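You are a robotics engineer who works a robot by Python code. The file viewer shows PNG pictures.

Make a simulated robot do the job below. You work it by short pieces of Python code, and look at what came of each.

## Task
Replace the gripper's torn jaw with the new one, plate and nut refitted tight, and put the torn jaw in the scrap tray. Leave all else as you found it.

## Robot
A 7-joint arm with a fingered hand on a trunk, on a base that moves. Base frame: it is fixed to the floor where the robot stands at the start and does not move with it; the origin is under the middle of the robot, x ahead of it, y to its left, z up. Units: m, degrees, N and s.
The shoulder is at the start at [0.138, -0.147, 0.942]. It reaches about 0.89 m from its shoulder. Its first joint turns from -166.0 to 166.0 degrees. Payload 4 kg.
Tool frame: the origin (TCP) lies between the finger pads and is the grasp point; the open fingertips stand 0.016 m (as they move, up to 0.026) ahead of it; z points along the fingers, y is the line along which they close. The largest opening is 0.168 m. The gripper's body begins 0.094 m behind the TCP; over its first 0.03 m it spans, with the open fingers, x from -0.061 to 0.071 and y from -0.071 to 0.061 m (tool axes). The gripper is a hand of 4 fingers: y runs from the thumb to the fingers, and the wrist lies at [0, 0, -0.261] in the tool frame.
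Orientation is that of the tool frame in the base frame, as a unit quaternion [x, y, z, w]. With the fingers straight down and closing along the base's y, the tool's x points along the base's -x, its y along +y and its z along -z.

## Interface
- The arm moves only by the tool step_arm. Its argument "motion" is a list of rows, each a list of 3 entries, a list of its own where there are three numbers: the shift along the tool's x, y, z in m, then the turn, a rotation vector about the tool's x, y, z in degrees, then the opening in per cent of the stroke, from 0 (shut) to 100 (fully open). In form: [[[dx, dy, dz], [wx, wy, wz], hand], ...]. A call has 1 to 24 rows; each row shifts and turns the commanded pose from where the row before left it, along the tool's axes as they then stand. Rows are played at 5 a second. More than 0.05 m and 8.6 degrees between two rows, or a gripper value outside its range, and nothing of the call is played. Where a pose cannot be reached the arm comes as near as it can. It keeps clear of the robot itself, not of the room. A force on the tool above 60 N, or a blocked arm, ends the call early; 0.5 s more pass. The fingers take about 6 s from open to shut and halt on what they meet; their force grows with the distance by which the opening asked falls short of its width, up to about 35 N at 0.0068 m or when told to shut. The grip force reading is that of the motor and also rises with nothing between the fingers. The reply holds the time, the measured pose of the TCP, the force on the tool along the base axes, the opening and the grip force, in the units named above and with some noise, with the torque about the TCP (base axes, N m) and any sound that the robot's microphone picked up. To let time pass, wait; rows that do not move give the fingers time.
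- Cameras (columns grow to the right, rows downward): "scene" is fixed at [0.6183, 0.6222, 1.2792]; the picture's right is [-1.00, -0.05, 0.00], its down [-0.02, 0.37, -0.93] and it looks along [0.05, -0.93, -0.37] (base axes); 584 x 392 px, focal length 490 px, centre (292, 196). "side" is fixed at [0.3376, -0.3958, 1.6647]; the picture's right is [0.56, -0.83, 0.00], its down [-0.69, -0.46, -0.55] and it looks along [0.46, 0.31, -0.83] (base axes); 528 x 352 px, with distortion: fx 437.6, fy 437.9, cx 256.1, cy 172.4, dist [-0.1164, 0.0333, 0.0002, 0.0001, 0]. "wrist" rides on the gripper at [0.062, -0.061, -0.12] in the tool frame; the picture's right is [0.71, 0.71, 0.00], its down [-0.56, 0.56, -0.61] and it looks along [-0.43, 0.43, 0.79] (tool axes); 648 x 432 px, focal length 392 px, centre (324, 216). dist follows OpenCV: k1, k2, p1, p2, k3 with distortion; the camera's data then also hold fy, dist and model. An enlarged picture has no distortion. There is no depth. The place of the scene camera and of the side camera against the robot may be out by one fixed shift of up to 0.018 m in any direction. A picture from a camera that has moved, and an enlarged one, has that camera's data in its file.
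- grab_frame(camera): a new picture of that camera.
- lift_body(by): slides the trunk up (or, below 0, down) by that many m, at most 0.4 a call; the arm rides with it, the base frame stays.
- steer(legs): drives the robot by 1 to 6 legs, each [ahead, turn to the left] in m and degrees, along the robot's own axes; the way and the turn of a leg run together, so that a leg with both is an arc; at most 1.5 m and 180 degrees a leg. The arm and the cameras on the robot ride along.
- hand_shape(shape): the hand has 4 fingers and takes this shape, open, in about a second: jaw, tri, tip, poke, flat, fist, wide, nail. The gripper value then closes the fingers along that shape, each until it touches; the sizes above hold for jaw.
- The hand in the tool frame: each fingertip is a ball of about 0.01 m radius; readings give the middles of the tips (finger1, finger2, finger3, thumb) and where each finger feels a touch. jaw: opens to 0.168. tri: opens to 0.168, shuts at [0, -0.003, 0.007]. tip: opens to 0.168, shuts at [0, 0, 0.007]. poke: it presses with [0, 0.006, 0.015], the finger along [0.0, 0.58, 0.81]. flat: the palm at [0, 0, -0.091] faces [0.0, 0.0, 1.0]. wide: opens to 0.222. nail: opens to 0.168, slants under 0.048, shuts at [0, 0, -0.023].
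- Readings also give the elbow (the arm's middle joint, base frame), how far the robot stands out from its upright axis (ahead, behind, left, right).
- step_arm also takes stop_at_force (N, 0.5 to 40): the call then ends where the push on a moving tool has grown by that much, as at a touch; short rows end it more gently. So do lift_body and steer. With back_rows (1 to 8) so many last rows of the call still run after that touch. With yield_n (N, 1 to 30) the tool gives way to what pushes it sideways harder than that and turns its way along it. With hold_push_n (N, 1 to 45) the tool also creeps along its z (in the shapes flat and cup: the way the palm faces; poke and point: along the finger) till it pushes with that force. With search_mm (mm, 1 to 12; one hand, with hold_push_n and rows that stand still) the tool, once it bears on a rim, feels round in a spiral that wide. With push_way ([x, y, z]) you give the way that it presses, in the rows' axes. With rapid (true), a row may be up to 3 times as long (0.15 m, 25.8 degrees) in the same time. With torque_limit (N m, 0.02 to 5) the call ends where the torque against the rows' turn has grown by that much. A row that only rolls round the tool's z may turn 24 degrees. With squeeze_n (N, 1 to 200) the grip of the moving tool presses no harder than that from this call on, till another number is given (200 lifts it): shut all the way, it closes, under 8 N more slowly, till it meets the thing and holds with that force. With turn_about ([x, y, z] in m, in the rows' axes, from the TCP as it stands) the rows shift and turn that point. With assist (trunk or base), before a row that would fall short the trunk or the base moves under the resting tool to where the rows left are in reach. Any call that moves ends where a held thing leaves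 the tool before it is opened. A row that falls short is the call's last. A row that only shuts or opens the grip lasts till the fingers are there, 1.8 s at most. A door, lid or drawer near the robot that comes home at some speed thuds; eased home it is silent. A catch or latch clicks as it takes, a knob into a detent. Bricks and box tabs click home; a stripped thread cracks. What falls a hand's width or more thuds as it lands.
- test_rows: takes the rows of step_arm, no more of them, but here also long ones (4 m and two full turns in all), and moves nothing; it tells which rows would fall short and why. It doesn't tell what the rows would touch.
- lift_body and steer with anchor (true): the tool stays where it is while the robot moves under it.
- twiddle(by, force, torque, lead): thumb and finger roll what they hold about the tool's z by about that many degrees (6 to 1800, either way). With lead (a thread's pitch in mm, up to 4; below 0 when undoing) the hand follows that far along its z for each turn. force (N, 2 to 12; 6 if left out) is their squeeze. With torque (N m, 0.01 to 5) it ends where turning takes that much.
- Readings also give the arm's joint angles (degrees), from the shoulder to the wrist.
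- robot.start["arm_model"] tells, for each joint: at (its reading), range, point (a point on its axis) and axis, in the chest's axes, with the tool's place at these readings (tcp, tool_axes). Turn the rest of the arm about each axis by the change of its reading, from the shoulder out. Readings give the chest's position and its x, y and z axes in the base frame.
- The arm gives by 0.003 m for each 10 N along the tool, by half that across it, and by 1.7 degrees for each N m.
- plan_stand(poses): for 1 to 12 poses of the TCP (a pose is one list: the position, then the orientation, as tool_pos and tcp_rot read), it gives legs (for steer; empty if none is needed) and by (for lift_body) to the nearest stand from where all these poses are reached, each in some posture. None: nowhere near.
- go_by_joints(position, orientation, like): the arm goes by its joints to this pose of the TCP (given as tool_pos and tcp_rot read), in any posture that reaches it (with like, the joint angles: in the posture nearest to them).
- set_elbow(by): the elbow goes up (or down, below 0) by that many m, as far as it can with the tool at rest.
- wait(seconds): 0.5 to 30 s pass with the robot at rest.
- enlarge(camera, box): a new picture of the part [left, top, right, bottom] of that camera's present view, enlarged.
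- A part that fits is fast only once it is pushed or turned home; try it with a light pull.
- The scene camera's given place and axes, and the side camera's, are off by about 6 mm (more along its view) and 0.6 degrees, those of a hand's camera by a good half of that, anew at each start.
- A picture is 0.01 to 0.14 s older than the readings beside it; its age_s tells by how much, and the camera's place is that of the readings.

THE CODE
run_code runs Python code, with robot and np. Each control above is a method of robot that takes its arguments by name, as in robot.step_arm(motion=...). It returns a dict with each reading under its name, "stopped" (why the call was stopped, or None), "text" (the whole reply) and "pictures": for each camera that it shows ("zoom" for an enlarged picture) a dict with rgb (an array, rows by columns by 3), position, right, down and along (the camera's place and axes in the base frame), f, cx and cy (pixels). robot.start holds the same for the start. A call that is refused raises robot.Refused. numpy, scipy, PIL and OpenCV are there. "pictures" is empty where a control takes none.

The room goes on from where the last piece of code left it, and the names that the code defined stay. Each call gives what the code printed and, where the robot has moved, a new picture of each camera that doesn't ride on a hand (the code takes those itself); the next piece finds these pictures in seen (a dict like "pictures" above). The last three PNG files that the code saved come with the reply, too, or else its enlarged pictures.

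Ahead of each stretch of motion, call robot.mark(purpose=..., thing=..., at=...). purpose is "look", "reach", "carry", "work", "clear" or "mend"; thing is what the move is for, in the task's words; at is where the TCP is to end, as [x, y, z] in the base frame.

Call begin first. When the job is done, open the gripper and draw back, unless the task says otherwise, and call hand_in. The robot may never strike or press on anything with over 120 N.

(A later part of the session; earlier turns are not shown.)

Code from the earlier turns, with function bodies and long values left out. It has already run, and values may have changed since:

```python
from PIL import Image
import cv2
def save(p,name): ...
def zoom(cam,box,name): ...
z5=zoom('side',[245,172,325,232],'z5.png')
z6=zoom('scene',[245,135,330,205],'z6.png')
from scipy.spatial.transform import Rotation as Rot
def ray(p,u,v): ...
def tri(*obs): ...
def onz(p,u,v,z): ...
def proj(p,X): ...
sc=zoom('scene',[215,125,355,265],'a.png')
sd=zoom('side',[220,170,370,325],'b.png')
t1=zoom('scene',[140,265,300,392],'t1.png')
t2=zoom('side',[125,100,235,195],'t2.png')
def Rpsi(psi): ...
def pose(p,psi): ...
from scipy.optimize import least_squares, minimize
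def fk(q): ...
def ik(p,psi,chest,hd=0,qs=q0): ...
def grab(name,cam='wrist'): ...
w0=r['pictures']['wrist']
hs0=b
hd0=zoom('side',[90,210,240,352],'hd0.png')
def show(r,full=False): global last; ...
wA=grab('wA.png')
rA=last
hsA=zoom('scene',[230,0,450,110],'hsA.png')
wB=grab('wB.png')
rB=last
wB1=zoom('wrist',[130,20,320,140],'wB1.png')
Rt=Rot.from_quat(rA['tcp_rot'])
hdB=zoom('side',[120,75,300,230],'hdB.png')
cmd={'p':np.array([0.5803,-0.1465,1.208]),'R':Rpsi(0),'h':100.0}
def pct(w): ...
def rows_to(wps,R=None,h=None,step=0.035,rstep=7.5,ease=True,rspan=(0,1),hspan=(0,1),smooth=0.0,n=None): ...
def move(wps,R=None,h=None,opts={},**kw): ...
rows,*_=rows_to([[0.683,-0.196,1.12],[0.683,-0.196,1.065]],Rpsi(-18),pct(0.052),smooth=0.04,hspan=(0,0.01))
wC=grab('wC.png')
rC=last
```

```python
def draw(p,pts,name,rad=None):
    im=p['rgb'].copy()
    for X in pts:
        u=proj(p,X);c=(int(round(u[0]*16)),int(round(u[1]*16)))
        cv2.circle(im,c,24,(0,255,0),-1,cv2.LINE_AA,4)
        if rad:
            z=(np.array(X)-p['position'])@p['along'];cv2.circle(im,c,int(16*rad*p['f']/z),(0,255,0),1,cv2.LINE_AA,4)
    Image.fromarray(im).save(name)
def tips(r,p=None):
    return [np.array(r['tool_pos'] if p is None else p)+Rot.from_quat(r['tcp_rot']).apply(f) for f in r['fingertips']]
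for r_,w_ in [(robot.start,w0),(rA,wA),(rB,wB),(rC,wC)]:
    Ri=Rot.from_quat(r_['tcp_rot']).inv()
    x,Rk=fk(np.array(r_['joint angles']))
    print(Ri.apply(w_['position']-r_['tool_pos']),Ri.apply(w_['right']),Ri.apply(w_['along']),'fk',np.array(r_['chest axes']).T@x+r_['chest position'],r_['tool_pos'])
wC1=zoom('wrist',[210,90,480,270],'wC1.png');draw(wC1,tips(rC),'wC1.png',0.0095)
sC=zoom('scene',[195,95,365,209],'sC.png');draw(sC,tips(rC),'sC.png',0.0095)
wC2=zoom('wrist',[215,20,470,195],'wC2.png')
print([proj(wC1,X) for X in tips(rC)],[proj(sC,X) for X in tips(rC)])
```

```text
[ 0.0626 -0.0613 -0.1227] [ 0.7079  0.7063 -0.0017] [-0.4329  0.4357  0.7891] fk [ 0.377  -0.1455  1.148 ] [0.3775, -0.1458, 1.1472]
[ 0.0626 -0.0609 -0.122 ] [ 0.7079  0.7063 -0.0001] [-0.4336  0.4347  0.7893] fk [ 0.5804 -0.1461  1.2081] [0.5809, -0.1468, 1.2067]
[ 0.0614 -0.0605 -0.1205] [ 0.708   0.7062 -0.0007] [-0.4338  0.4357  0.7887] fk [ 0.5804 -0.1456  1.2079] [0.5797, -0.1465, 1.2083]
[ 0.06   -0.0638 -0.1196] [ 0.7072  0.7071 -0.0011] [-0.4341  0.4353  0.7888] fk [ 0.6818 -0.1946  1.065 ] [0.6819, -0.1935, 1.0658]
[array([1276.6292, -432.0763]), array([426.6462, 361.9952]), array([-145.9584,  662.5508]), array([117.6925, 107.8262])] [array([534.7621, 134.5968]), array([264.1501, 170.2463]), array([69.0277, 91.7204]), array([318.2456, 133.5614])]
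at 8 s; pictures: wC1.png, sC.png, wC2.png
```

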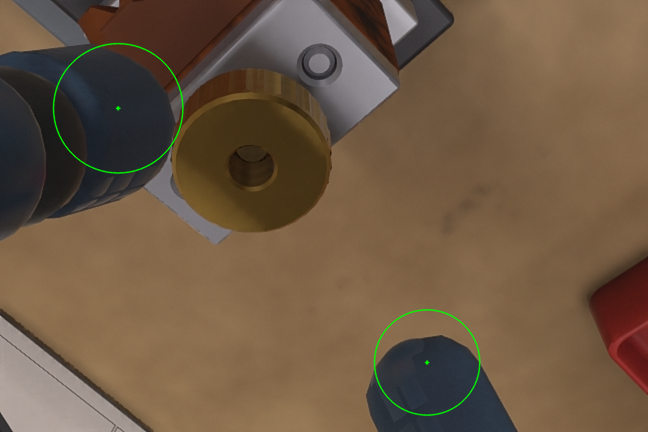

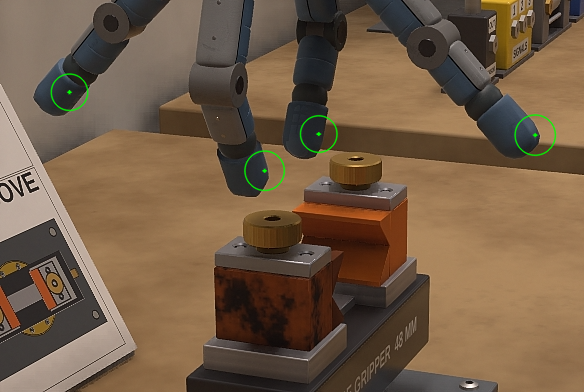

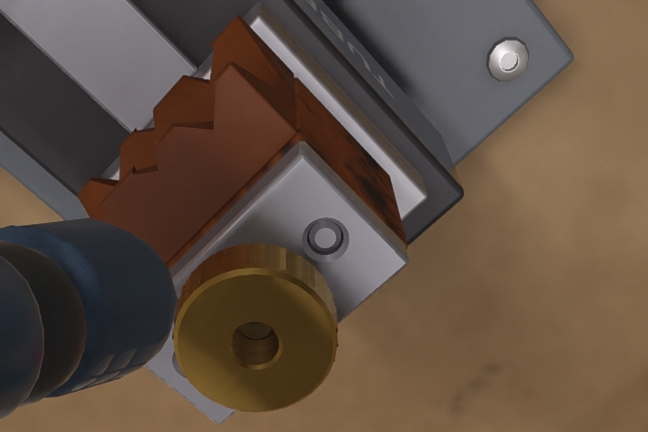

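```python
CP=np.array([0.0617,-0.0613,-0.1205])
cr=np.array([0.7077,0.7065,-0.0009]);ca=np.array([-0.4336,0.4353,0.789]);ca/=np.linalg.norm(ca);cr-=ca*(cr@ca);cr/=np.linalg.norm(cr)
CR=np.c_[cr,np.cross(ca,cr),ca]
def camR(p): return np.c_[p['right'],p['down'],p['along']]
def toolest(r,w=None):
    R=Rot.from_quat(r['tcp_rot'])
    x,Rk=fk(np.array(r['joint angles']));A=np.array(r['chest axes']).T
    ps=[np.array(r['tool_pos']),A@x+r['chest position']]
    if w is not None:
        R2=Rot.from_matrix(camR(w)@CR.T);R=Rot.concatenate([R,R2]).mean()
        ps.append(w['position']-R.apply(CP))
    return np.mean(ps,0),R
poses={'0':toolest(robot.start,w0),'B':toolest(rB,wB),'C':toolest(rC,wC)}
poses['B']=((poses['B'][0]+toolest(rA,wA)[0])/2,poses['B'][1])
OBS={
'N':[('s',z6,218,131),('d',z5,211,100),('B',wB1,189,318),('C',wC2,256,346)],
'N2':[('s',z6,354,34),('d',sd,329,160)],
'P1':[('d',z5,161,162),('B',wB1,270,257),('C',wC2,325,237)],
'S1':[('s',sc,327,350),('d',sd,131,132),('B',wB1,548,169),('C',wC2,509,60),('0',w0,176,201)],
'B1':[('s',sc,341,367),('d',sd,109,130),('B',wB1,607,184),('C',wC2,573,57),('0',w0,194,203)],
'B2':[('s',sc,446,227),('d',sd,283,341)],
'K1':[('s',z6,280,207),('d',z5,111,143),('B',wB1,333,292),('C',wC2,404,263)],
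'K2':[('s',z6,314,179),('d',z5,171,211),('B',wB1,265,178),('C',wC2,302,147)],
'K3':[('s',z6,124,187),('d',z5,246,53),('B',wB1,162,383),('C',wC2,221,422)],
'K4':[('s',z6,162,161),('d',z5,307,115),('B',wB1,85,289)],
'T1':[('s',t1,494,88),('d',t2,243,294),('0',w0,276,270),('B',wB,382,163)],
'T2':[('s',t1,333,298),('d',t2,112,125),('0',w0,324,345),('B',wB,419,254)],
'T4':[('s',t1,83,222),('d',t2,271,41),('0',w0,262,362),('B',wB,350,276)],
}
del OBS['T1']
# fingertips: (pose, tool point, cam, pic, u, v, sigma px)
FO=[('C',[0,0.0356,0.007],'C',wC1,421,390,6),('C',[0,-0.0356,0.007],'C',wC1,110,133,8),
('C',[0.1245,0,-0.013],'s',sC,517,137,3),('C',[0,0.0356,0.007],'s',sC,247,177,3),('C',[-0.1245,0,-0.013],'s',sC,53,96,3),('C',[0,-0.0356,0.007],'s',sC,303,140,3),
('B',[0.0935,0,0.007],'s',hsA,450,156,3),('B',[0,0.0935,0.007],'s',hsA,292,176,3),('B',[-0.0935,0,0.007],'s',hsA,121,155,3),
('0',[0.0935,0,0.007],'s',hs0,463,310,4),('0',[0,0.0935,0.007],'s',hs0,330,347,4),('0',[-0.0935,0,0.007],'s',hs0,78,306,4),('0',[0,-0.0935,0.007],'s',hs0,221,277,4),
('0',[-0.0935,0,0.007],'d',hd0,258,68,5),('0',[0,-0.0935,0.007],'d',hd0,277,316,5),
('B',[0.1194,0,-0.009],'d',hdB,113,326,5),('B',[-0.1194,0,-0.009],'d',hdB,369,43,5),('B',[0,-0.0935,0.007],'d',hdB,389,263,5),
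('0',[0,0.0935,0.007],'0',w0,463,315,3),('0',[-0.0935,0,0.007],'0',w0,191,315,3)]
LEVEL=[('K1','K2','K3','K4'),('N','N2'),('B1','B2')]
def solveBA():
    pk=list(poses);nk=list(OBS)
    def unpack(x):
        W=x[0:6];Sx=x[6:12];D=x[12:18];sh=x[18:21];i=21;PP={}
        for k in pk:
            PP[k]=(poses[k][0]+x[i:i+3],Rot.from_rotvec(x[i+3:i+6])*poses[k][1]);i+=6
        X={k:x[i+3*j:i+3*j+3] for j,k in enumerate(nk)}
        return W,Sx,D,sh,PP,X
    def cam(c,p,W,Sx,D,sh,PP):
        if c in 'sd':
            e=Sx if c=='s' else D
            return p['position']+e[:3]+sh,Rot.from_rotvec(e[3:]).as_matrix()@camR(p)
        t,R=PP[c];return t+R.apply(CP+W[:3]),R.as_matrix()@Rot.from_rotvec(W[3:]).as_matrix()@CR
    def pr(o,Rm,p,X):
        d=Rm.T@(X-o);return np.array([p['cx']+p['f']*d[0]/d[2],p['cy']+p['f']*d[1]/d[2]])
    def f(x):
        W,Sx,D,sh,PP,X=unpack(x)
        res=[W[:3]/0.003,W[3:]/0.006,Sx[:3]/0.006,Sx[3:]/0.01,D[:3]/0.006,D[3:]/0.01,sh/0.01]
        for j in range(len(pk)): res+=[x[21+6*j:24+6*j]/0.0005,x[24+6*j:27+6*j]/0.001]
        for k in nk:
            for c,p,u,v in OBS[k]: res.append((pr(*cam(c,p,W,Sx,D,sh,PP),p,X[k])-[u,v])/1.5)
        for k,tp,c,p,u,v,s in FO: res.append((pr(*cam(c,p,W,Sx,D,sh,PP),p,PP[k][0]+PP[k][1].apply(tp))-[u,v])/s)
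        for g in LEVEL:
            zs=np.array([X[k][2] for k in g]);res.append((zs-zs.mean())/0.0003)
        return np.concatenate(res)
    x0=np.r_[np.zeros(21+6*len(pk)),np.concatenate([tri(*[o[1:] for o in OBS[k]])[0] for k in nk])]
    s=least_squares(f,x0,x_scale=0.001,loss='soft_l1')
    out=unpack(s.x);cov=np.linalg.inv(s.jac.T@s.jac);sg=np.sqrt(np.diag(cov))
    print('rms',np.sqrt(np.mean(s.fun**2)),'W',out[0],sg[:6],'S',out[1],'D',out[2],'sh',out[3])
    for j,k in enumerate(nk): print(k,out[5][k],sg[21+6*len(pk)+3*j:][:3])
    for k in pk: print(k,out[4][k][0])
    return out
BA=solveBA()
def fix(p,c,pose_=None):
    W,Sx,D,sh,PP,X=BA;q=dict(p)
    if c in ('s','d'):
        e=Sx if c=='s' else D;o=p['position']+e[:3]+sh;Rm=Rot.from_rotvec(e[3:]).as_matrix()@camR(p)
    else:
        t,R=PP[c] if pose_ is None else pose_;o=t+R.apply(CP+W[:3]);Rm=R.as_matrix()@Rot.from_rotvec(W[3:]).as_matrix()@CR
    q.update(position=o,right=Rm[:,0],down=Rm[:,1],along=Rm[:,2]);return q
X=BA[5]
print(X['K3']-X['K1'],X['K4']-X['K2'],X['K2']-X['K1'],np.mean([X[k] for k in ('K1','K2','K3','K4')],0))
q=fix(wC2,'C');print(np.linalg.norm(onz(q,175,340,X['N'][2])-onz(q,337,340,X['N'][2])))
```

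```text
rms 0.5076350954711276 W [ 0.0004 -0.0026  0.0063 -0.0016 -0.      0.0028] [0.0008 0.001  0.001  0.0036 0.0027 0.0031] S [-0.0039 -0.0003 -0.0017 -0.0003 -0.0034 -0.004 ] D [ 0.0026  0.0021  0.0037 -0.0034  0.0014 -0.0001] sh [-0.0025  0.0054  0.0047]
N [ 0.6844 -0.1996  1.0238] [0.0008 0.0008 0.0009]
N2 [ 0.6455 -0.3176  1.0237] [0.001  0.0014 0.001 ]
P1 [ 0.6664 -0.1941  1.0074] [0.0012 0.0009 0.0023]
S1 [ 0.6407 -0.1396  0.8742] [0.001  0.0011 0.0014]
B1 [ 0.6314 -0.1221  0.8719] [0.001  0.0011 0.0014]
B2 [ 0.5577 -0.3469  0.8719] [0.0014 0.0019 0.0014]
K1 [ 0.664  -0.1778  1.0064] [0.0008 0.0008 0.0009]
K2 [ 0.6535 -0.2057  1.0063] [0.0008 0.0008 0.0009]
K3 [ 0.7139 -0.1942  1.0065] [0.0008 0.0008 0.0009]
K4 [ 0.7052 -0.2213  1.0065] [0.0009 0.0009 0.001 ]
T2 [0.7031 0.1764 0.8956] [0.0016 0.0018 0.0017]
T4 [0.81   0.1379 0.8966] [0.0017 0.0018 0.0018]
0 [ 0.3771 -0.1458  1.1484]
B [ 0.5802 -0.1462  1.2078]
C [ 0.6821 -0.1948  1.0652]
[ 0.0499 -0.0164  0.0001] [ 0.0517 -0.0156  0.0002] [-0.0105 -0.0278 -0.    ] [ 0.6841 -0.1998  1.0064]
0.02965125317740427
at 8 s; pictures: none, as the robot has not moved
```

```python
cmd['p']=np.array([0.6824,-0.1951,1.0651])
robot.mark(purpose='reach',thing='nut of the torn jaw',at=[0.6844,-0.1996,1.026])
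move([[0.6844,-0.1996,1.026]],h=pct(0.042),n=5)
wD=grab('wD.png');rD=last
poses['D']=toolest(rD,wD);print(poses['D'][0])
wD1=zoom('wrist',[210,90,450,250],'wD1.png')
sD=zoom('scene',[230,115,335,185],'sD.png')
```

```text
t 9.6 stop None pos [0.6852, -0.2009, 1.0248] eul [-18.06   0.26  -0.19] F [0.0, 0.2, -0.1] M [-0.02, -0.01, -0.01] w 0.0404 g 0.0
   fingertips: [[0.1239, -0.0002, -0.0126], [-0.0004, 0.0286, 0.007], [-0.1238, 0.0, -0.0134], [0.0003, -0.0303, 0.0073]]
   joint angles: [63.7, -55.6, 7.2, 100.1, 0.5, 72.9, -80.5]
   joints allow a turn about the tool's z of: [270.0, -90.0]
   cmd [ 0.6844 -0.1996  1.026 ]
[ 0.6852 -0.2004  1.0254]
at 10 s; pictures: scene, side, wD.png, wD1.png, sD.png
```

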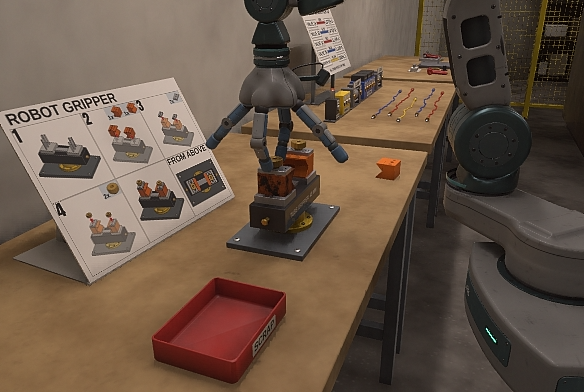

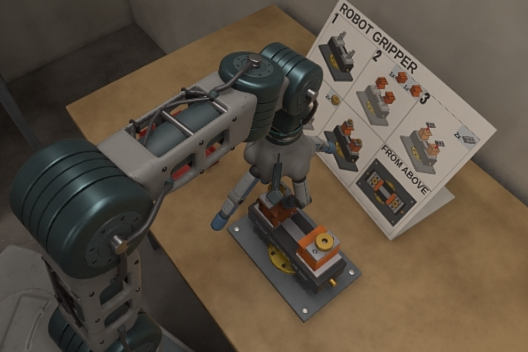

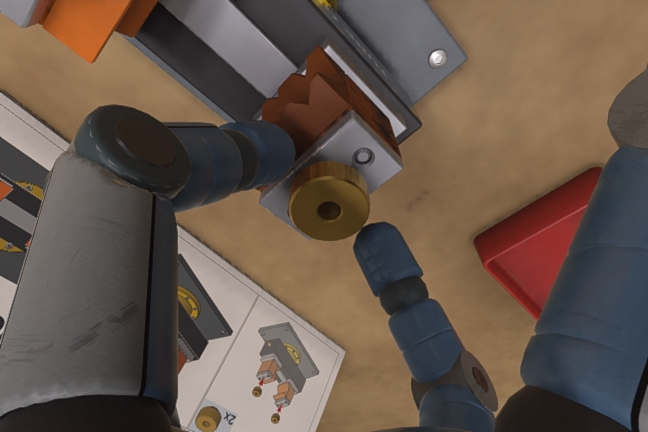

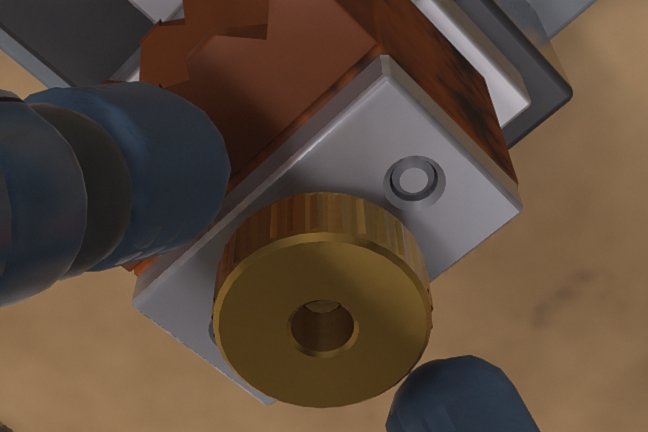

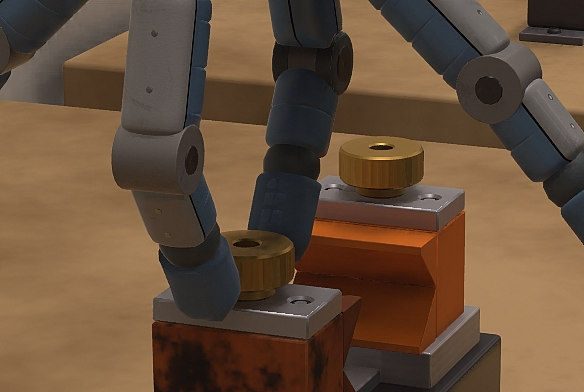

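```python
OBS['N'].append(('D',wD1,324,329));OBS['P1'].append(('D',wD1,413,180));OBS['K1'].append(('D',wD1,519,209));OBS['K2'].append(('D',wD1,385,62));OBS['K3'].append(('D',wD1,271,405));OBS['K4'].append(('D',wD1,135,303))
OBS['S1'].append(('D',wD,438.5,59.5));OBS['B1'].append(('D',wD,467.5,58.5))
FO+=[('D',[0,0.0292,0.007],'s',sD,207,295,4),('D',[0,-0.0298,0.007],'s',sD,279,240,5)]
BA=solveBA();X=BA[5]
t,R=BA[4]['D'];print('nut in tool',R.inv().apply(X['N']-t))
q=fix(wD1,'D');draw(q,[t+R.apply([0,s*0.0295,0.007]) for s in (1,-1)],'a.png',0.009)
q=fix(sD,'s');draw(q,[t+R.apply([0,s*0.0295,0.007]) for s in (1,-1)],'b.png',0.009)
```

```text
rms 0.5633671086450709 W [ 0.0001 -0.0022  0.006   0.      0.0004  0.0035] [0.0007 0.0009 0.0009 0.0033 0.0024 0.0031] S [-0.0039 -0.0011 -0.002  -0.0017 -0.0041 -0.0045] D [ 0.0026  0.0031  0.0039 -0.0043  0.0011 -0.0006] sh [-0.0026  0.0051  0.0041]
N [ 0.6842 -0.1998  1.0246] [0.0007 0.0007 0.0008]
N2 [ 0.6452 -0.3178  1.0244] [0.001  0.0014 0.0009]
P1 [ 0.6665 -0.1943  1.0071] [0.001  0.0009 0.0018]
S1 [ 0.6406 -0.1402  0.8749] [0.0009 0.001  0.0013]
B1 [ 0.6314 -0.1228  0.8726] [0.0009 0.001  0.0013]
B2 [ 0.5576 -0.3472  0.8727] [0.0014 0.0018 0.0013]
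K1 [ 0.6638 -0.1782  1.007 ] [0.0007 0.0007 0.0008]
K2 [ 0.6532 -0.2062  1.0069] [0.0007 0.0007 0.0008]
K3 [ 0.7136 -0.1944  1.0072] [0.0007 0.0008 0.0008]
K4 [ 0.7047 -0.2218  1.0071] [0.0008 0.0008 0.0008]
T2 [0.703  0.1754 0.8958] [0.0016 0.0017 0.0016]
T4 [0.8098 0.1368 0.8969] [0.0016 0.0017 0.0017]
0 [ 0.3772 -0.1458  1.1484]
B [ 0.5801 -0.1462  1.2078]
C [ 0.6818 -0.195   1.0653]
D [ 0.6855 -0.2001  1.0252]
nut in tool [ 0.0014 -0.0001  0.0007]
at 10 s; pictures: a.png, b.png
```

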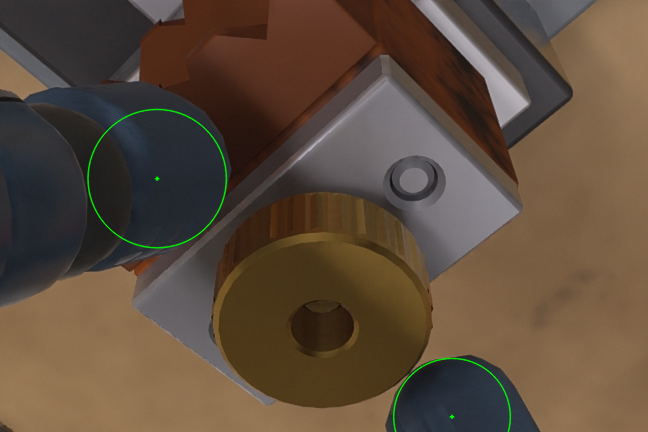

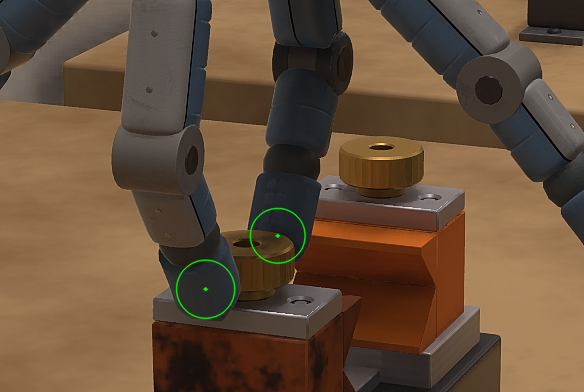

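```python
cmd['p']=np.array([0.6852,-0.2001,1.0254])
robot.mark(purpose='work',thing='nut of the torn jaw',at=[0.6842,-0.1998,1.038])
move([[0.6841,-0.1998,1.026]],h=pct(0.034),n=1)
r=robot.twiddle(by=-360,force=8,lead=-1.25);show(r)
wE1=zoom('wrist',[210,90,450,250],'wE1.png')
sE=zoom('scene',[230,115,335,185],'sE.png')
```

```text
t 10.3 stop None pos [0.6847, -0.2005, 1.0251] eul [-18.06   0.26  -0.19] F [1.7, 0.4, -1.3] M [-0.01, -0.01, 0.01] w 0.0348 g 0.1
   fingertips: [[0.121, -0.0004, -0.0097], [0.0001, 0.0209, 0.0038], [-0.1197, -0.0001, -0.0091], [0.0, -0.0216, 0.0042]]
   touch: [-, [0.0004, 0.0152, 0.0051], -, [-0.0001, -0.0148, 0.0043]]
   joint angles: [63.8, -55.7, 7.0, 100.3, 0.5, 72.9, -80.5]
   joints allow a turn about the tool's z of: [270.0, -90.0]
   cmd [ 0.6841 -0.1998  1.026 ]
t 52.5 stop None pos [0.6861, -0.199, 1.028] eul [ 0.9  -1.96 -1.25] F [1.3, -0.3, -0.3] M [0.0, -0.01, 0.0] w 0.0656 g 0.0
   mean force: [0.25, -0.29, 0.28]
   fingertips: [[0.1229, -0.0002, -0.0121], [0.0002, 0.0413, 0.0067], [-0.1231, -0.0003, -0.0125], [0.0001, -0.0423, 0.0061]]
   joint angles: [52.9, -42.4, -0.4, 108.5, 2.3, 69.6, -103.6]
   fingers rolled: -360.0
   strokes: 5
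at 52 s; pictures: scene, side, wE1.png, sE.png
```

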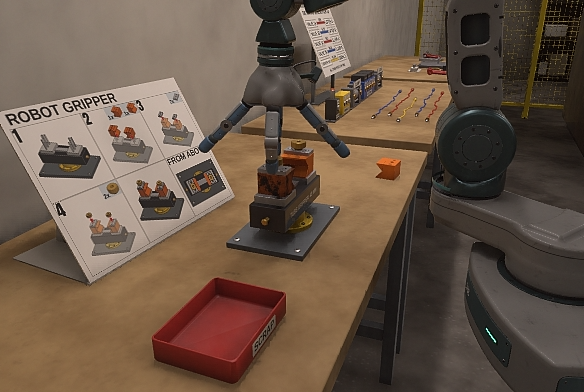

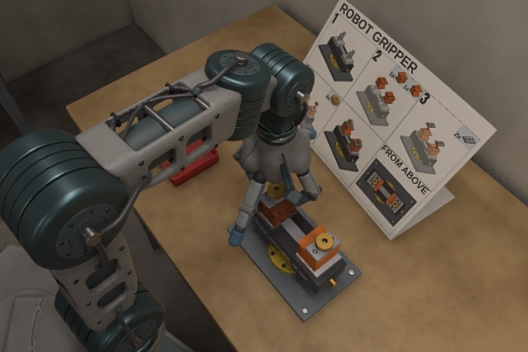

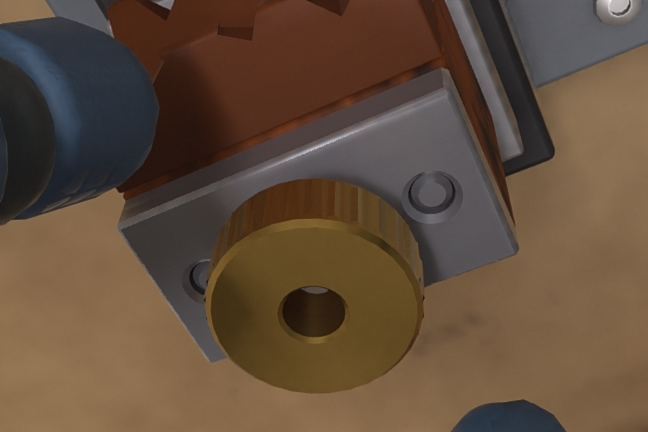

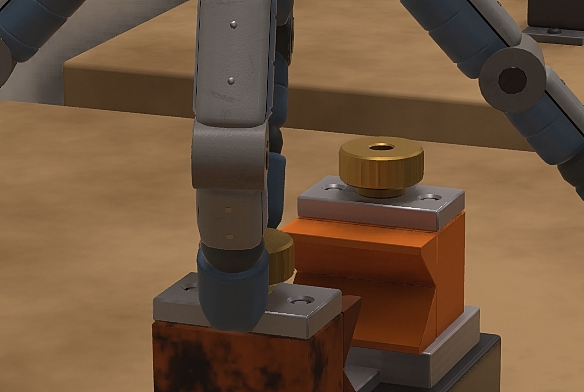

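```python
rE=last;print(rE['text'])
poses['E']=toolest(rE,wE1)
OBS['P1'].append(('E',wE1,431,194));OBS['K1'].append(('E',wE1,516,251));OBS['K2'].append(('E',wE1,444,75));OBS['K3'].append(('E',wE1,211,361));OBS['K4'].append(('E',wE1,121,225))
BA=solveBA();X=BA[5]
def zon(q,u,v,xy):
    o,d=ray(q,u,v);s=((np.array(xy)-o[:2])@d[:2])/(d[:2]@d[:2]);P=o+s*d;return P[2],np.linalg.norm(P[:2]-xy)
print('nut top now',zon(fix(wE1,'E'),314,314,X['N'][:2]),'before',zon(fix(wD1,'D'),324,329,X['N'][:2]))
print('stud top',zon(fix(z5,'d'),209,113,X['N'][:2]),zon(fix(wB1,'B'),198,305,X['N'][:2]))
a=np.concatenate([cv2.resize(s['rgb'][215:325,240:330],None,fx=5,fy=5,interpolation=cv2.INTER_CUBIC) for s in (sD,sE)],1);Image.fromarray(a).save('a.png')
```

```text
t: 52.5
tool_pos: [0.6861, -0.199, 1.028]
tcp_rot: [-0.008, 1.0, -0.011, 0.017]
force: [1.3, -0.3, -0.3]
mean force: [0.25, -0.29, 0.28]
moment: [0.0, -0.01, 0.0]
width: 0.0656
grasp_force: 0.0
shape: tip
fingertips: [[0.1229, -0.0002, -0.0121], [0.0002, 0.0413, 0.0067], [-0.1231, -0.0003, -0.0125], [0.0001, -0.0423, 0.0061]]
joint angles: [52.9, -42.4, -0.4, 108.5, 2.3, 69.6, -103.6]
elbow: [0.3981, -0.1403, 1.3433]
trunk travel left (down, up): [-0.566, 0.024]
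robot x, y, heading: [0.2034, 0.0011, 0.2]
stands out: [0.617, 0.255, 0.267, 0.284]
chest position: [0.2044, 0.0, 1.0818]
chest axes: [[1.0, 0.002, 0.0], [-0.002, 1.0, 0.0], [0.0, 0.0, 1.0]]
fingers rolled: -360.0
strokes: 5
rms 0.6250565101788633 W [ 0.0001 -0.0018  0.006   0.0014  0.0001  0.0037] [0.0007 0.0009 0.0009 0.0032 0.0023 0.0031] S [-0.0039 -0.0011 -0.002  -0.0017 -0.0046 -0.0043] D [ 0.0025  0.0032  0.004  -0.0053  0.0008 -0.0007] sh [-0.0026  0.0055  0.0043]
N [ 0.6844 -0.1999  1.0246] [0.0007 0.0007 0.0008]
N2 [ 0.6454 -0.3179  1.0244] [0.0009 0.0014 0.0009]
P1 [ 0.6668 -0.1944  1.0072] [0.0008 0.0008 0.0013]
S1 [ 0.6409 -0.1405  0.8746] [0.0008 0.001  0.0013]
B1 [ 0.6316 -0.123   0.8724] [0.0009 0.001  0.0013]
B2 [ 0.5579 -0.3475  0.8725] [0.0013 0.0018 0.0013]
K1 [ 0.664  -0.1783  1.007 ] [0.0006 0.0007 0.0008]
K2 [ 0.6535 -0.2065  1.0068] [0.0007 0.0007 0.0008]
K3 [ 0.714  -0.1946  1.0071] [0.0007 0.0007 0.0008]
K4 [ 0.7048 -0.222   1.0071] [0.0007 0.0007 0.0008]
T2 [0.7033 0.1751 0.8955] [0.0015 0.0017 0.0016]
T4 [0.8102 0.1366 0.8967] [0.0016 0.0016 0.0017]
0 [ 0.3772 -0.1458  1.1484]
B [ 0.5801 -0.1462  1.2078]
C [ 0.682  -0.1952  1.0654]
D [ 0.6856 -0.2004  1.0252]
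E [ 0.6855 -0.1981  1.0284]
nut top now (np.float64(1.0260938739699736), np.float64(7.713171255907302e-05)) before (np.float64(1.024693672212955), np.float64(6.475016446057091e-05))
stud top (np.float64(1.01638660989657), np.float64(0.00031556220497924584)) (np.float64(1.0168464299641915), np.float64(0.0002041176407641073))
at 52 s; pictures: a.png
```

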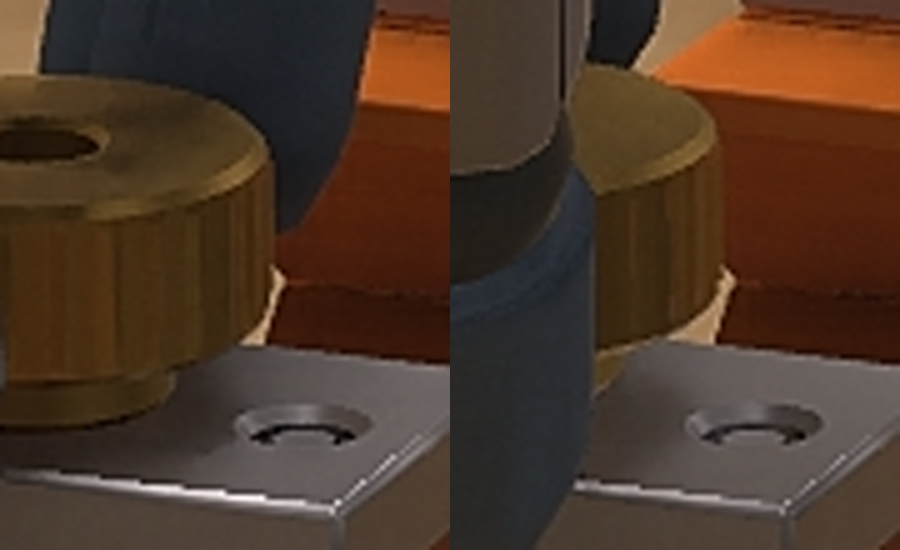

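```python
AXY=np.array([0.6843,-0.1999])
def sync(r,w=None):
    t,R=toolest(r,w);cmd.update(p=t,R=R);return t,R
def eul(R): return (R*Rot.from_quat([0,1,0,0]).inv()).as_euler('zyx',degrees=True).round(2)
def play(pl,**opts):
    """pl: list of (pos, Rotation, hand) absolute poses"""
    rows=[];pp,Rp=cmd['p'],cmd['R']
    for p,R,h in pl:
        rows.append([[round(float(x),6) for x in Rp.inv().apply(np.array(p)-pp)],[round(float(x),4) for x in (Rp.inv()*R).as_rotvec(degrees=True)],float(h)])
        pp,Rp=np.array(p,float),R
    r=robot.step_arm(motion=rows,**opts)
    if r['stopped']: sync(r);cmd['h']=h
    else: cmd.update(p=pp,R=Rp,h=h)
    show(r);print('   cmd',cmd['p'],'est',toolest(r)[0]);return r
cmd.update(p=BA[4]['E'][0],R=BA[4]['E'][1])
robot.mark(purpose='work',thing='nut of the torn jaw',at=[0.6843,-0.1999,1.036])
show(robot.hand_shape(shape='jaw'))
p0=cmd['p'].copy();R0=cmd['R'];pl=[]
HO=pct(0.044)
rv=(R0.inv()*Rpsi(-6)).as_rotvec()
for i in range(1,5): pl.append((p0+(np.r_[AXY,1.031]-p0)*i/4,R0*Rot.from_rotvec(rv*i/4),HO))
for i in range(1,15): pl.append((np.r_[AXY,1.031],Rpsi(-6-18*i),HO))
for z in (1.030,1.029,1.028,1.027,1.0265): pl.append((np.r_[AXY,z],Rpsi(-258),HO))
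play(pl)
wF1=zoom('wrist',[210,90,450,250],'wF1.png');rF=last
```

```text
t 53.4 stop None pos [0.6861, -0.1991, 1.028] eul [ 0.9  -1.96 -1.25] F [-0.6, 0.2, 0.2] M [-0.03, -0.03, -0.01] w 0.1667 g 0.1
   fingertips: [[0.0949, 0.0004, 0.0062], [0.0, 0.092, 0.0067], [-0.0942, 0.0, 0.0064], [-0.0001, -0.0927, 0.0064]]
   joint angles: [52.9, -42.4, -0.4, 108.6, 2.3, 69.6, -103.6]
t 58.3 stop None pos [0.6839, -0.2014, 1.026] eul [102.02  -0.31   0.2 ] F [0.1, -0.3, -0.2] M [-0.02, -0.02, -0.02] w 0.0439 g 0.1
   fingertips: [[0.0311, -0.0003, 0.0071], [0.0002, 0.0322, 0.0074], [-0.0313, -0.001, 0.0066], [-0.0005, -0.0322, 0.0065]]
   joint angles: [17.0, 13.9, -3.7, 112.6, -0.8, 71.1, 138.0]
   joints allow a turn about the tool's z of: [40.0, -330.0]
   cmd [ 0.6843 -0.1999  1.0265] est [ 0.6836 -0.2009  1.0261]
at 58 s; pictures: scene, side, wF1.png
```

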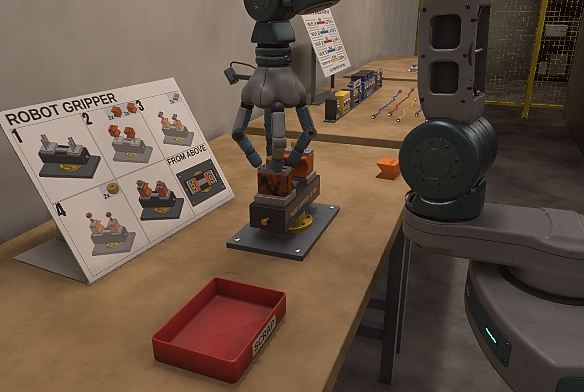

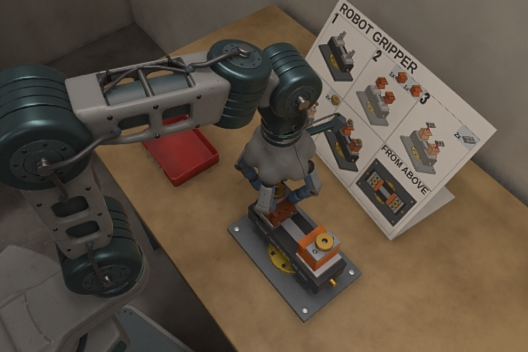

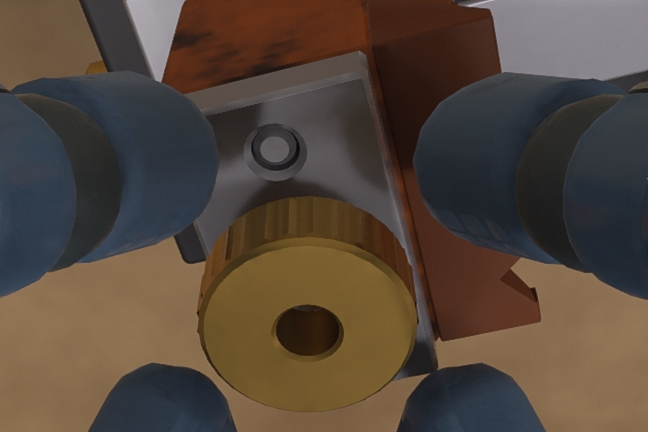

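```python
poses['F']=toolest(rF,wF1);print(poses['F'][0],eul(poses['F'][1]))
OBS['NE']=[('E',wE1,314,314),('F',wF1,308,333)]
OBS['K4'].append(('F',wF1,361,74));OBS['K2'].append(('F',wF1,433,372))
OBS['P2']=[('F',wF1,276,151),('s',z6,167,176),('s',sE,191,286)]
OBS['P1'].append(('s',sE,300,299))
LEVEL[0]=('K1','K2','K3','K4','P1','P2')
BA=solveBA();X=BA[5]
t,R=BA[4]['F'];print('nut in tool',R.inv().apply(X['NE']-t),X['NE']-t)
```

```text
[ 0.6835 -0.2009  1.0261] [102.    -0.27   0.24]
rms 0.7496403582861828 W [-0.     -0.0018  0.0059  0.0013  0.0007  0.0034] [0.0006 0.0007 0.0009 0.003  0.0023 0.0031] S [-0.0039 -0.001  -0.0021 -0.0015 -0.0042 -0.0043] D [ 0.0026  0.003   0.0042 -0.0052  0.0011 -0.0006] sh [-0.0025  0.0056  0.0044]
N [ 0.6845 -0.1998  1.0245] [0.0005 0.0004 0.0008]
N2 [ 0.6454 -0.3178  1.0243] [0.0008 0.0012 0.0009]
P1 [ 0.6669 -0.1943  1.0072] [0.0004 0.0004 0.0008]
S1 [ 0.6409 -0.1403  0.8746] [0.0007 0.0007 0.0013]
B1 [ 0.6316 -0.1229  0.8723] [0.0007 0.0008 0.0012]
B2 [ 0.5578 -0.3475  0.8724] [0.0013 0.0016 0.0012]
K1 [ 0.6641 -0.1781  1.0071] [0.0004 0.0004 0.0008]
K2 [ 0.6536 -0.2062  1.0068] [0.0004 0.0004 0.0008]
K3 [ 0.714  -0.1945  1.0072] [0.0005 0.0004 0.0008]
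K4 [ 0.7049 -0.2219  1.0071] [0.0004 0.0004 0.0008]
T2 [0.7033 0.1754 0.8955] [0.0015 0.0015 0.0015]
T4 [0.8102 0.1369 0.8966] [0.0014 0.0015 0.0016]
NE [ 0.6844 -0.2001  1.0262] [0.0004 0.0004 0.0008]
P2 [ 0.7018 -0.2061  1.0072] [0.0005 0.0004 0.0008]
0 [ 0.3772 -0.1458  1.1484]
B [ 0.5802 -0.1462  1.2079]
C [ 0.682  -0.1952  1.0653]
D [ 0.6856 -0.2003  1.0252]
E [ 0.6855 -0.1981  1.0284]
F [ 0.6834 -0.201   1.0261]
nut in tool [-0.0007 -0.0011 -0.0001] [0.001  0.0009 0.0001]
at 58 s; pictures: none, as the robot has not moved
```

```python
AXY=np.array([0.6844,-0.2000]);PHI=-18.2
cmd.update(p=np.array([0.6835,-0.2009,1.0261]),R=poses['F'][1])
zc=1.0265
r=play([(np.r_[AXY,zc],Rpsi(-258),HO)]+[(np.r_[AXY,zc],Rpsi(-258),0)]*3,squeeze_n=10)
wG1=zoom('wrist',[210,90,450,250],'wG1.png')
```

```text
t 60.0 stop None pos [0.6843, -0.1987, 1.0263] eul [102.09   0.38  -0.28] F [0.3, 0.1, 0.3] M [0.01, 0.06, 0.04] w 0.0259 g 10.0
   mean force: [-0.61, 0.44, -0.04]
   fingertips: [[0.0218, -0.0007, 0.0068], [-0.0005, 0.0222, 0.0065], [-0.0212, 0.0003, 0.0056], [0.0004, -0.0211, 0.0059]]
   touch: [[0.0143, 0.0012, 0.0059], [-0.0001, 0.0146, 0.0066], [-0.0148, 0.0004, 0.0055], [0.0009, -0.0143, 0.006]]
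   joint angles: [16.4, 13.3, -3.3, 112.3, 1.3, 71.2, 137.1]
   joints allow a turn about the tool's z of: [40.0, -330.0]
   cmd [ 0.6844 -0.2     1.0265] est [ 0.6846 -0.1987  1.0259]
at 60 s; pictures: scene, side, wG1.png
```

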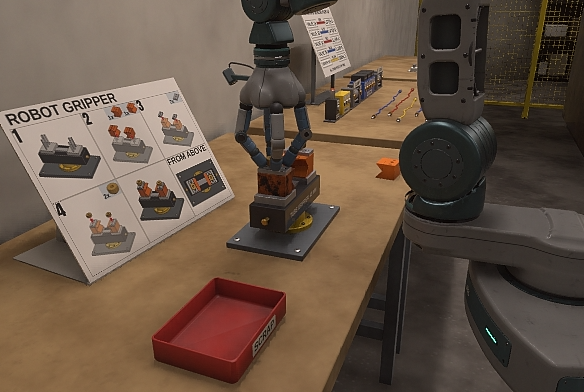

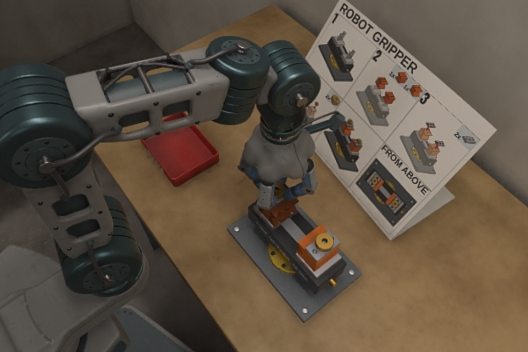

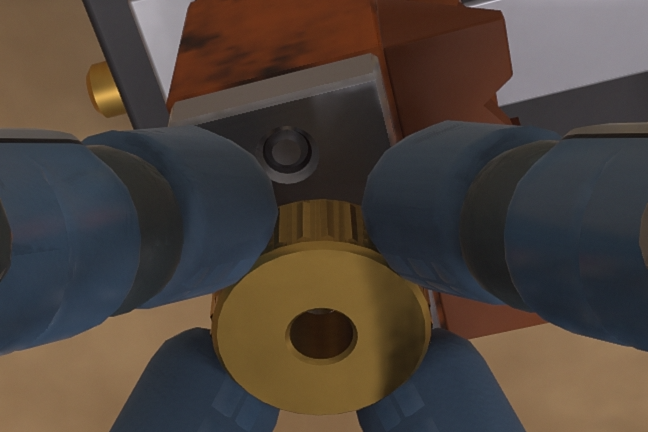

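```python
def undo(zc,psi0=-258,n=15,d=20,pitch=1.5,pull=0.0015):
    pl=[(np.r_[AXY,zc+pitch*1e-3*d*i/360+pull*np.clip((i-n+3)/3,0,1)],Rpsi(psi0+d*i),0) for i in range(1,n+1)]
    pl+=[pl[-1]]*2
    return play(pl,torque_limit=0.5)
r=undo(zc)
wH1=zoom('wrist',[210,90,450,250],'wH1.png')
sH=zoom('scene',[230,115,335,185],'sH.png')
```

```text
t 63.5 stop None pos [0.6853, -0.2003, 1.027] eul [41.94  0.58 -0.1 ] F [-1.3, 1.5, -5.2] M [0.05, -0.01, -0.05] w 0.0261 g 9.5
   mean force: [-0.43, 0.96, -4.32]
   fingertips: [[0.0218, -0.0007, 0.0068], [-0.0005, 0.0222, 0.0065], [-0.0217, -0.0001, 0.0061], [0.0006, -0.022, 0.0064]]
   touch: [[0.0153, 0.0006, 0.0062], [-0.0001, 0.0153, 0.0071], [-0.0149, 0.0, 0.0064], [0.0009, -0.0149, 0.0061]]
   joint angles: [55.1, -44.3, 3.1, 104.7, 0.7, 72.7, -143.4]
   joints allow a turn about the tool's z of: [340.0, -30.0]
   cmd [ 0.6844 -0.2     1.0292] est [ 0.6848 -0.2001  1.027 ]
at 64 s; pictures: scene, side, wH1.png, sH.png
```

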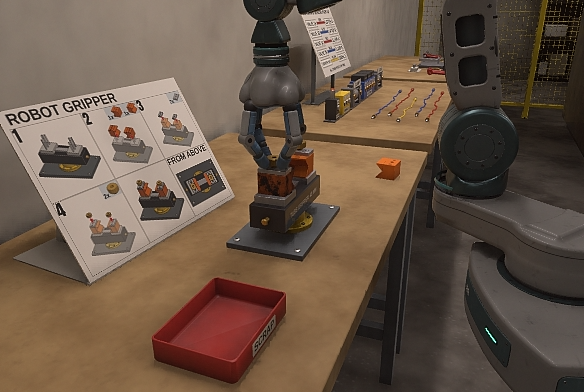

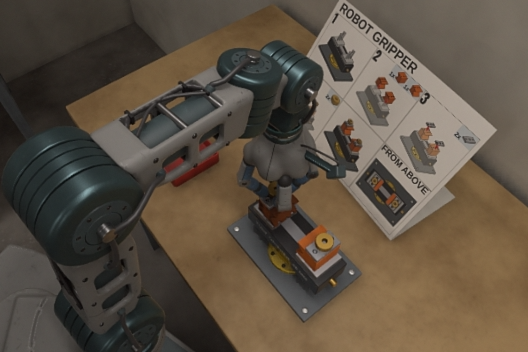

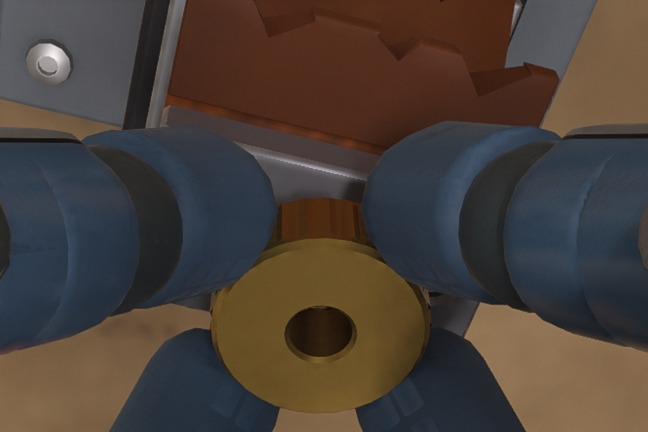

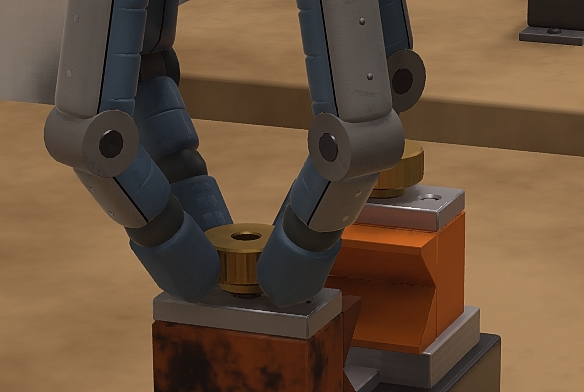

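```python
def rewind(zc,psi_from=42,psi_to=-258,n=14):
    pl=[(cmd['p'].copy(),Rpsi(psi_from),HO)]
    pl+=[(np.r_[AXY,zc],Rpsi(psi_from+(psi_to-psi_from)*i/n),HO) for i in range(1,n+1)]
    pl+=[(np.r_[AXY,zc],Rpsi(psi_to),0)]*2
    return play(pl)
strokes=1;HIST=[]
for k in range(3):
    zc+=0.00115
    r=rewind(zc)
    if r['stopped'] or r['grasp_force']<6 or not 0.022<r['width']<0.031: break
    r=undo(zc);strokes+=1
    HIST.append(zoom('scene',[230,115,335,185],'sH%d.png'%(k%2)))
    if r['stopped'] or r['mean force'][2]>-2.2: break
wH1=zoom('wrist',[210,90,450,250],'wH1.png');print(strokes,zc)
```

```text
t 69.6 stop None pos [0.6846, -0.1981, 1.0284] eul [102.09   0.13  -0.34] F [0.8, -0.2, -0.8] M [0.01, -0.02, 0.01] w 0.0274 g 7.2
   mean force: [0.22, -0.05, 0.24]
   fingertips: [[0.0231, -0.0004, 0.0064], [0.0001, 0.0219, 0.006], [-0.0207, 0.0004, 0.0059], [0.0006, -0.022, 0.0064]]
   touch: [[0.0145, -0.0009, 0.0064], [0.0008, 0.0159, 0.0057], [-0.014, 0.0001, 0.0066], [-0.0009, -0.0135, 0.0062]]
   joint angles: [13.4, 18.0, -3.1, 111.5, 1.0, 71.6, 135.6]
   joints allow a turn about the tool's z of: [40.0, -330.0]
   cmd [ 0.6844 -0.2     1.0276] est [ 0.6843 -0.1987  1.0283]
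t 73.5 stop None pos [0.6847, -0.2003, 1.0295] eul [42.09  0.43 -0.16] F [2.9, -2.1, -2.4] M [0.0, -0.02, -0.01] w 0.0278 g 10.2
   mean force: [2.1, -2.77, -2.26]
   fingertips: [[0.0221, -0.0001, 0.0075], [0.0001, 0.0219, 0.006], [-0.0196, -0.0003, 0.0082], [0.0006, -0.022, 0.0064]]
   touch: [[0.0155, -0.0012, 0.0066], [0.001, 0.0155, 0.0061], [-0.0142, 0.0006, 0.0068], [-0.0012, -0.0145, 0.0052]]
   joint angles: [53.5, -42.2, 2.1, 105.4, 0.8, 72.9, -144.1]
   joints allow a turn about the tool's z of: [340.0, -30.0]
   cmd [ 0.6844 -0.2     1.0304] est [ 0.6842 -0.2001  1.0293]
t 79.8 stop None pos [0.6843, -0.2002, 1.0297] eul [101.93   0.32  -0.03] F [0.8, -0.6, -0.1] M [-0.04, 0.02, 0.01] w 0.024 g 6.7
   mean force: [0.54, -0.64, 0.08]
   fingertips: [[0.0221, -0.0001, 0.0075], [-0.0004, 0.0218, 0.007], [-0.0221, 0.0006, 0.0069], [-0.0002, -0.0216, 0.0068]]
   touch: [[0.0151, 0.0, 0.0067], [0.0005, 0.0156, 0.0076], [-0.015, 0.0002, 0.0075], [0.0004, -0.0151, 0.0074]]
   joint angles: [10.6, 22.5, -2.3, 110.3, 0.6, 72.2, 134.5]
   joints allow a turn about the tool's z of: [40.0, -330.0]
   cmd [ 0.6844 -0.2     1.0288] est [ 0.6842 -0.2     1.0298]
t 83.7 stop None pos [0.6842, -0.1994, 1.0316] eul [41.84  0.39 -0.27] F [-0.9, -3.3, -5.4] M [-0.04, 0.04, 0.0] w 0.0239 g 10.7
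   mean force: [-1.01, -1.77, -4.62]
   fingertips: [[0.0221, -0.0001, 0.0075], [-0.0003, 0.0221, 0.0056], [-0.0212, -0.0006, 0.0067], [0.0, -0.0211, 0.0067]]
   touch: [[0.0148, -0.0002, 0.007], [0.0003, 0.0151, 0.006], [-0.0146, 0.0008, 0.0055], [0.0003, -0.0153, 0.007]]
   joint angles: [52.3, -40.9, 1.5, 105.7, 1.5, 73.0, -144.7]
   joints allow a turn about the tool's z of: [340.0, -30.0]
   cmd [ 0.6844 -0.2     1.0315] est [ 0.6842 -0.1996  1.0314]
t 89.6 stop None pos [0.6857, -0.1995, 1.031] eul [102.18   0.14  -0.18] F [2.1, 0.0, -0.4] M [-0.02, 0.03, 0.01] w 0.0233 g 9.9
   mean force: [0.6, 0.8, -0.18]
   fingertips: [[0.0221, -0.0001, 0.0075], [0.0005, 0.0233, 0.0072], [-0.0212, -0.0006, 0.0067], [-0.0002, -0.0199, 0.0069]]
   touch: [[0.0154, 0.0011, 0.007], [0.0, 0.015, 0.0072], [-0.0135, 0.0011, 0.0076], [0.0007, -0.0144, 0.0068]]
   joint angles: [9.3, 24.2, -2.1, 109.9, 0.8, 72.2, 133.7]
   joints allow a turn about the tool's z of: [40.0, -330.0]
   cmd [ 0.6844 -0.2     1.0299] est [ 0.6853 -0.1994  1.0307]
t 93.1 stop None pos [0.684, -0.1998, 1.0317] eul [42.2   0.53 -0.21] F [0.9, -4.4, -4.1] M [-0.02, 0.01, -0.03] w 0.0235 g 10.1
   mean force: [0.36, -4.2, -4.05]
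   fingertips: [[0.0221, -0.0001, 0.0075], [0.0005, 0.0233, 0.0072], [-0.0212, -0.0006, 0.0067], [0.0001, -0.0211, 0.0065]]
   touch: [[0.0148, 0.0013, 0.007], [-0.0005, 0.016, 0.0074], [-0.0137, 0.0001, 0.0061], [0.0003, -0.0138, 0.0071]]
   joint angles: [51.5, -39.5, 1.4, 105.6, 1.0, 73.4, -145.1]
   joints allow a turn about the tool's z of: [340.0, -30.0]
   cmd [ 0.6844 -0.2     1.0327] est [ 0.6843 -0.1999  1.0318]
4 1.02995
at 93 s; pictures: scene, side, sH1.png, sH0.png, wH1.png
```

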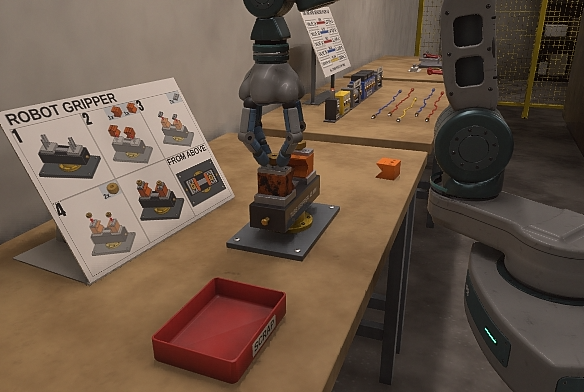

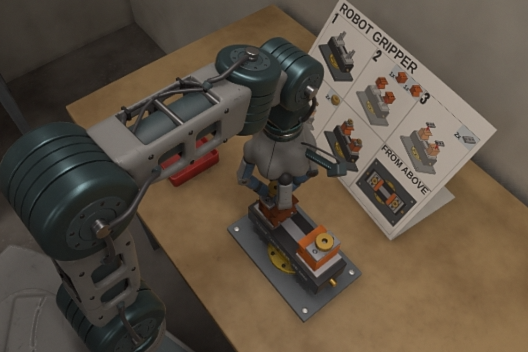

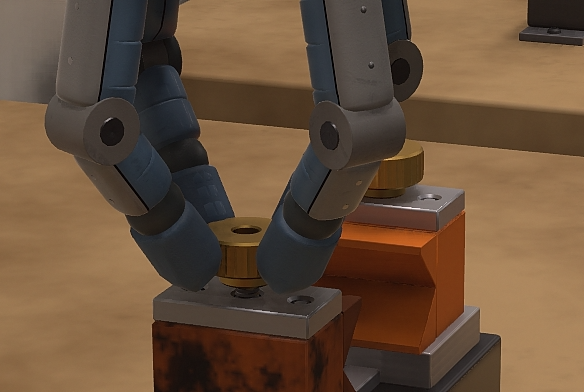

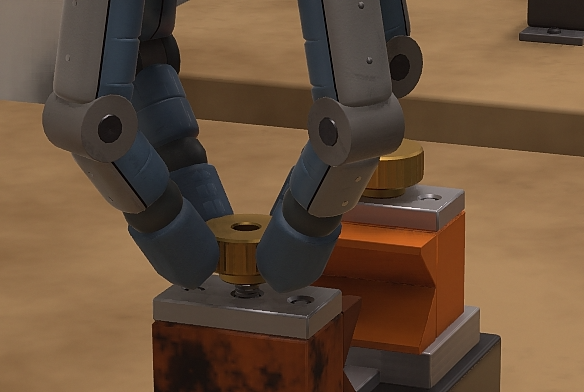

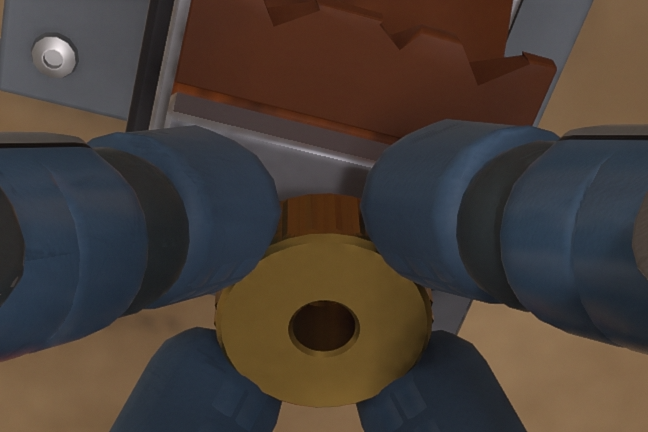

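```python
for k in range(3):
    zc+=0.0012
    r=rewind(zc)
    if r['stopped'] or r['grasp_force']<5 or not 0.021<r['width']<0.031: break
    r=undo(zc);strokes+=1
    HIST.append(zoom('scene',[230,115,335,185],'sH%d.png'%(k%2)))
    if r['stopped'] or r['mean force'][2]>-2.2: break
wH1=zoom('wrist',[210,90,450,250],'wH1.png');print(strokes,zc)
```

```text
t 99.5 stop None pos [0.6833, -0.1998, 1.0334] eul [102.09   0.29  -0.36] F [1.6, 0.2, 1.0] M [0.0, 0.0, -0.01] w 0.0237 g 7.8
   mean force: [1.56, 0.37, -0.09]
   fingertips: [[0.0214, -0.0002, 0.0057], [-0.0001, 0.0221, 0.0066], [-0.0222, 0.0005, 0.0062], [0.0001, -0.0211, 0.0065]]
   touch: [[0.0154, -0.0011, 0.0061], [0.0008, 0.015, 0.0076], [-0.0145, 0.0008, 0.0061], [-0.0006, -0.0148, 0.0061]]
   joint angles: [8.3, 25.6, -1.8, 109.1, 1.5, 72.9, 132.7]
   joints allow a turn about the tool's z of: [40.0, -330.0]
   cmd [ 0.6844 -0.2     1.0312] est [ 0.6836 -0.2     1.033 ]
t 103.2 stop None pos [0.6842, -0.1994, 1.0368] eul [42.09  0.39 -0.27] F [0.0, 0.6, -0.8] M [0.01, -0.01, 0.01] w 0.0236 g 9.4
   mean force: [0.33, -0.77, -0.71]
   fingertips: [[0.0214, -0.0002, 0.0057], [-0.0001, 0.0221, 0.0066], [-0.0222, 0.0005, 0.0062], [0.0001, -0.0211, 0.0065]]
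   touch: [[0.0146, -0.0009, 0.0061], [0.0006, 0.0152, 0.0075], [-0.015, 0.0006, 0.0067], [-0.0008, -0.0149, 0.0066]]
   joint angles: [50.7, -38.5, 0.8, 105.7, 1.2, 73.9, -145.2]
   joints allow a turn about the tool's z of: [340.0, -30.0]
   cmd [ 0.6844 -0.2     1.0339] est [ 0.6839 -0.1993  1.0362]
5 1.03115
at 103 s; pictures: scene, side, sH0.png, wH1.png
```

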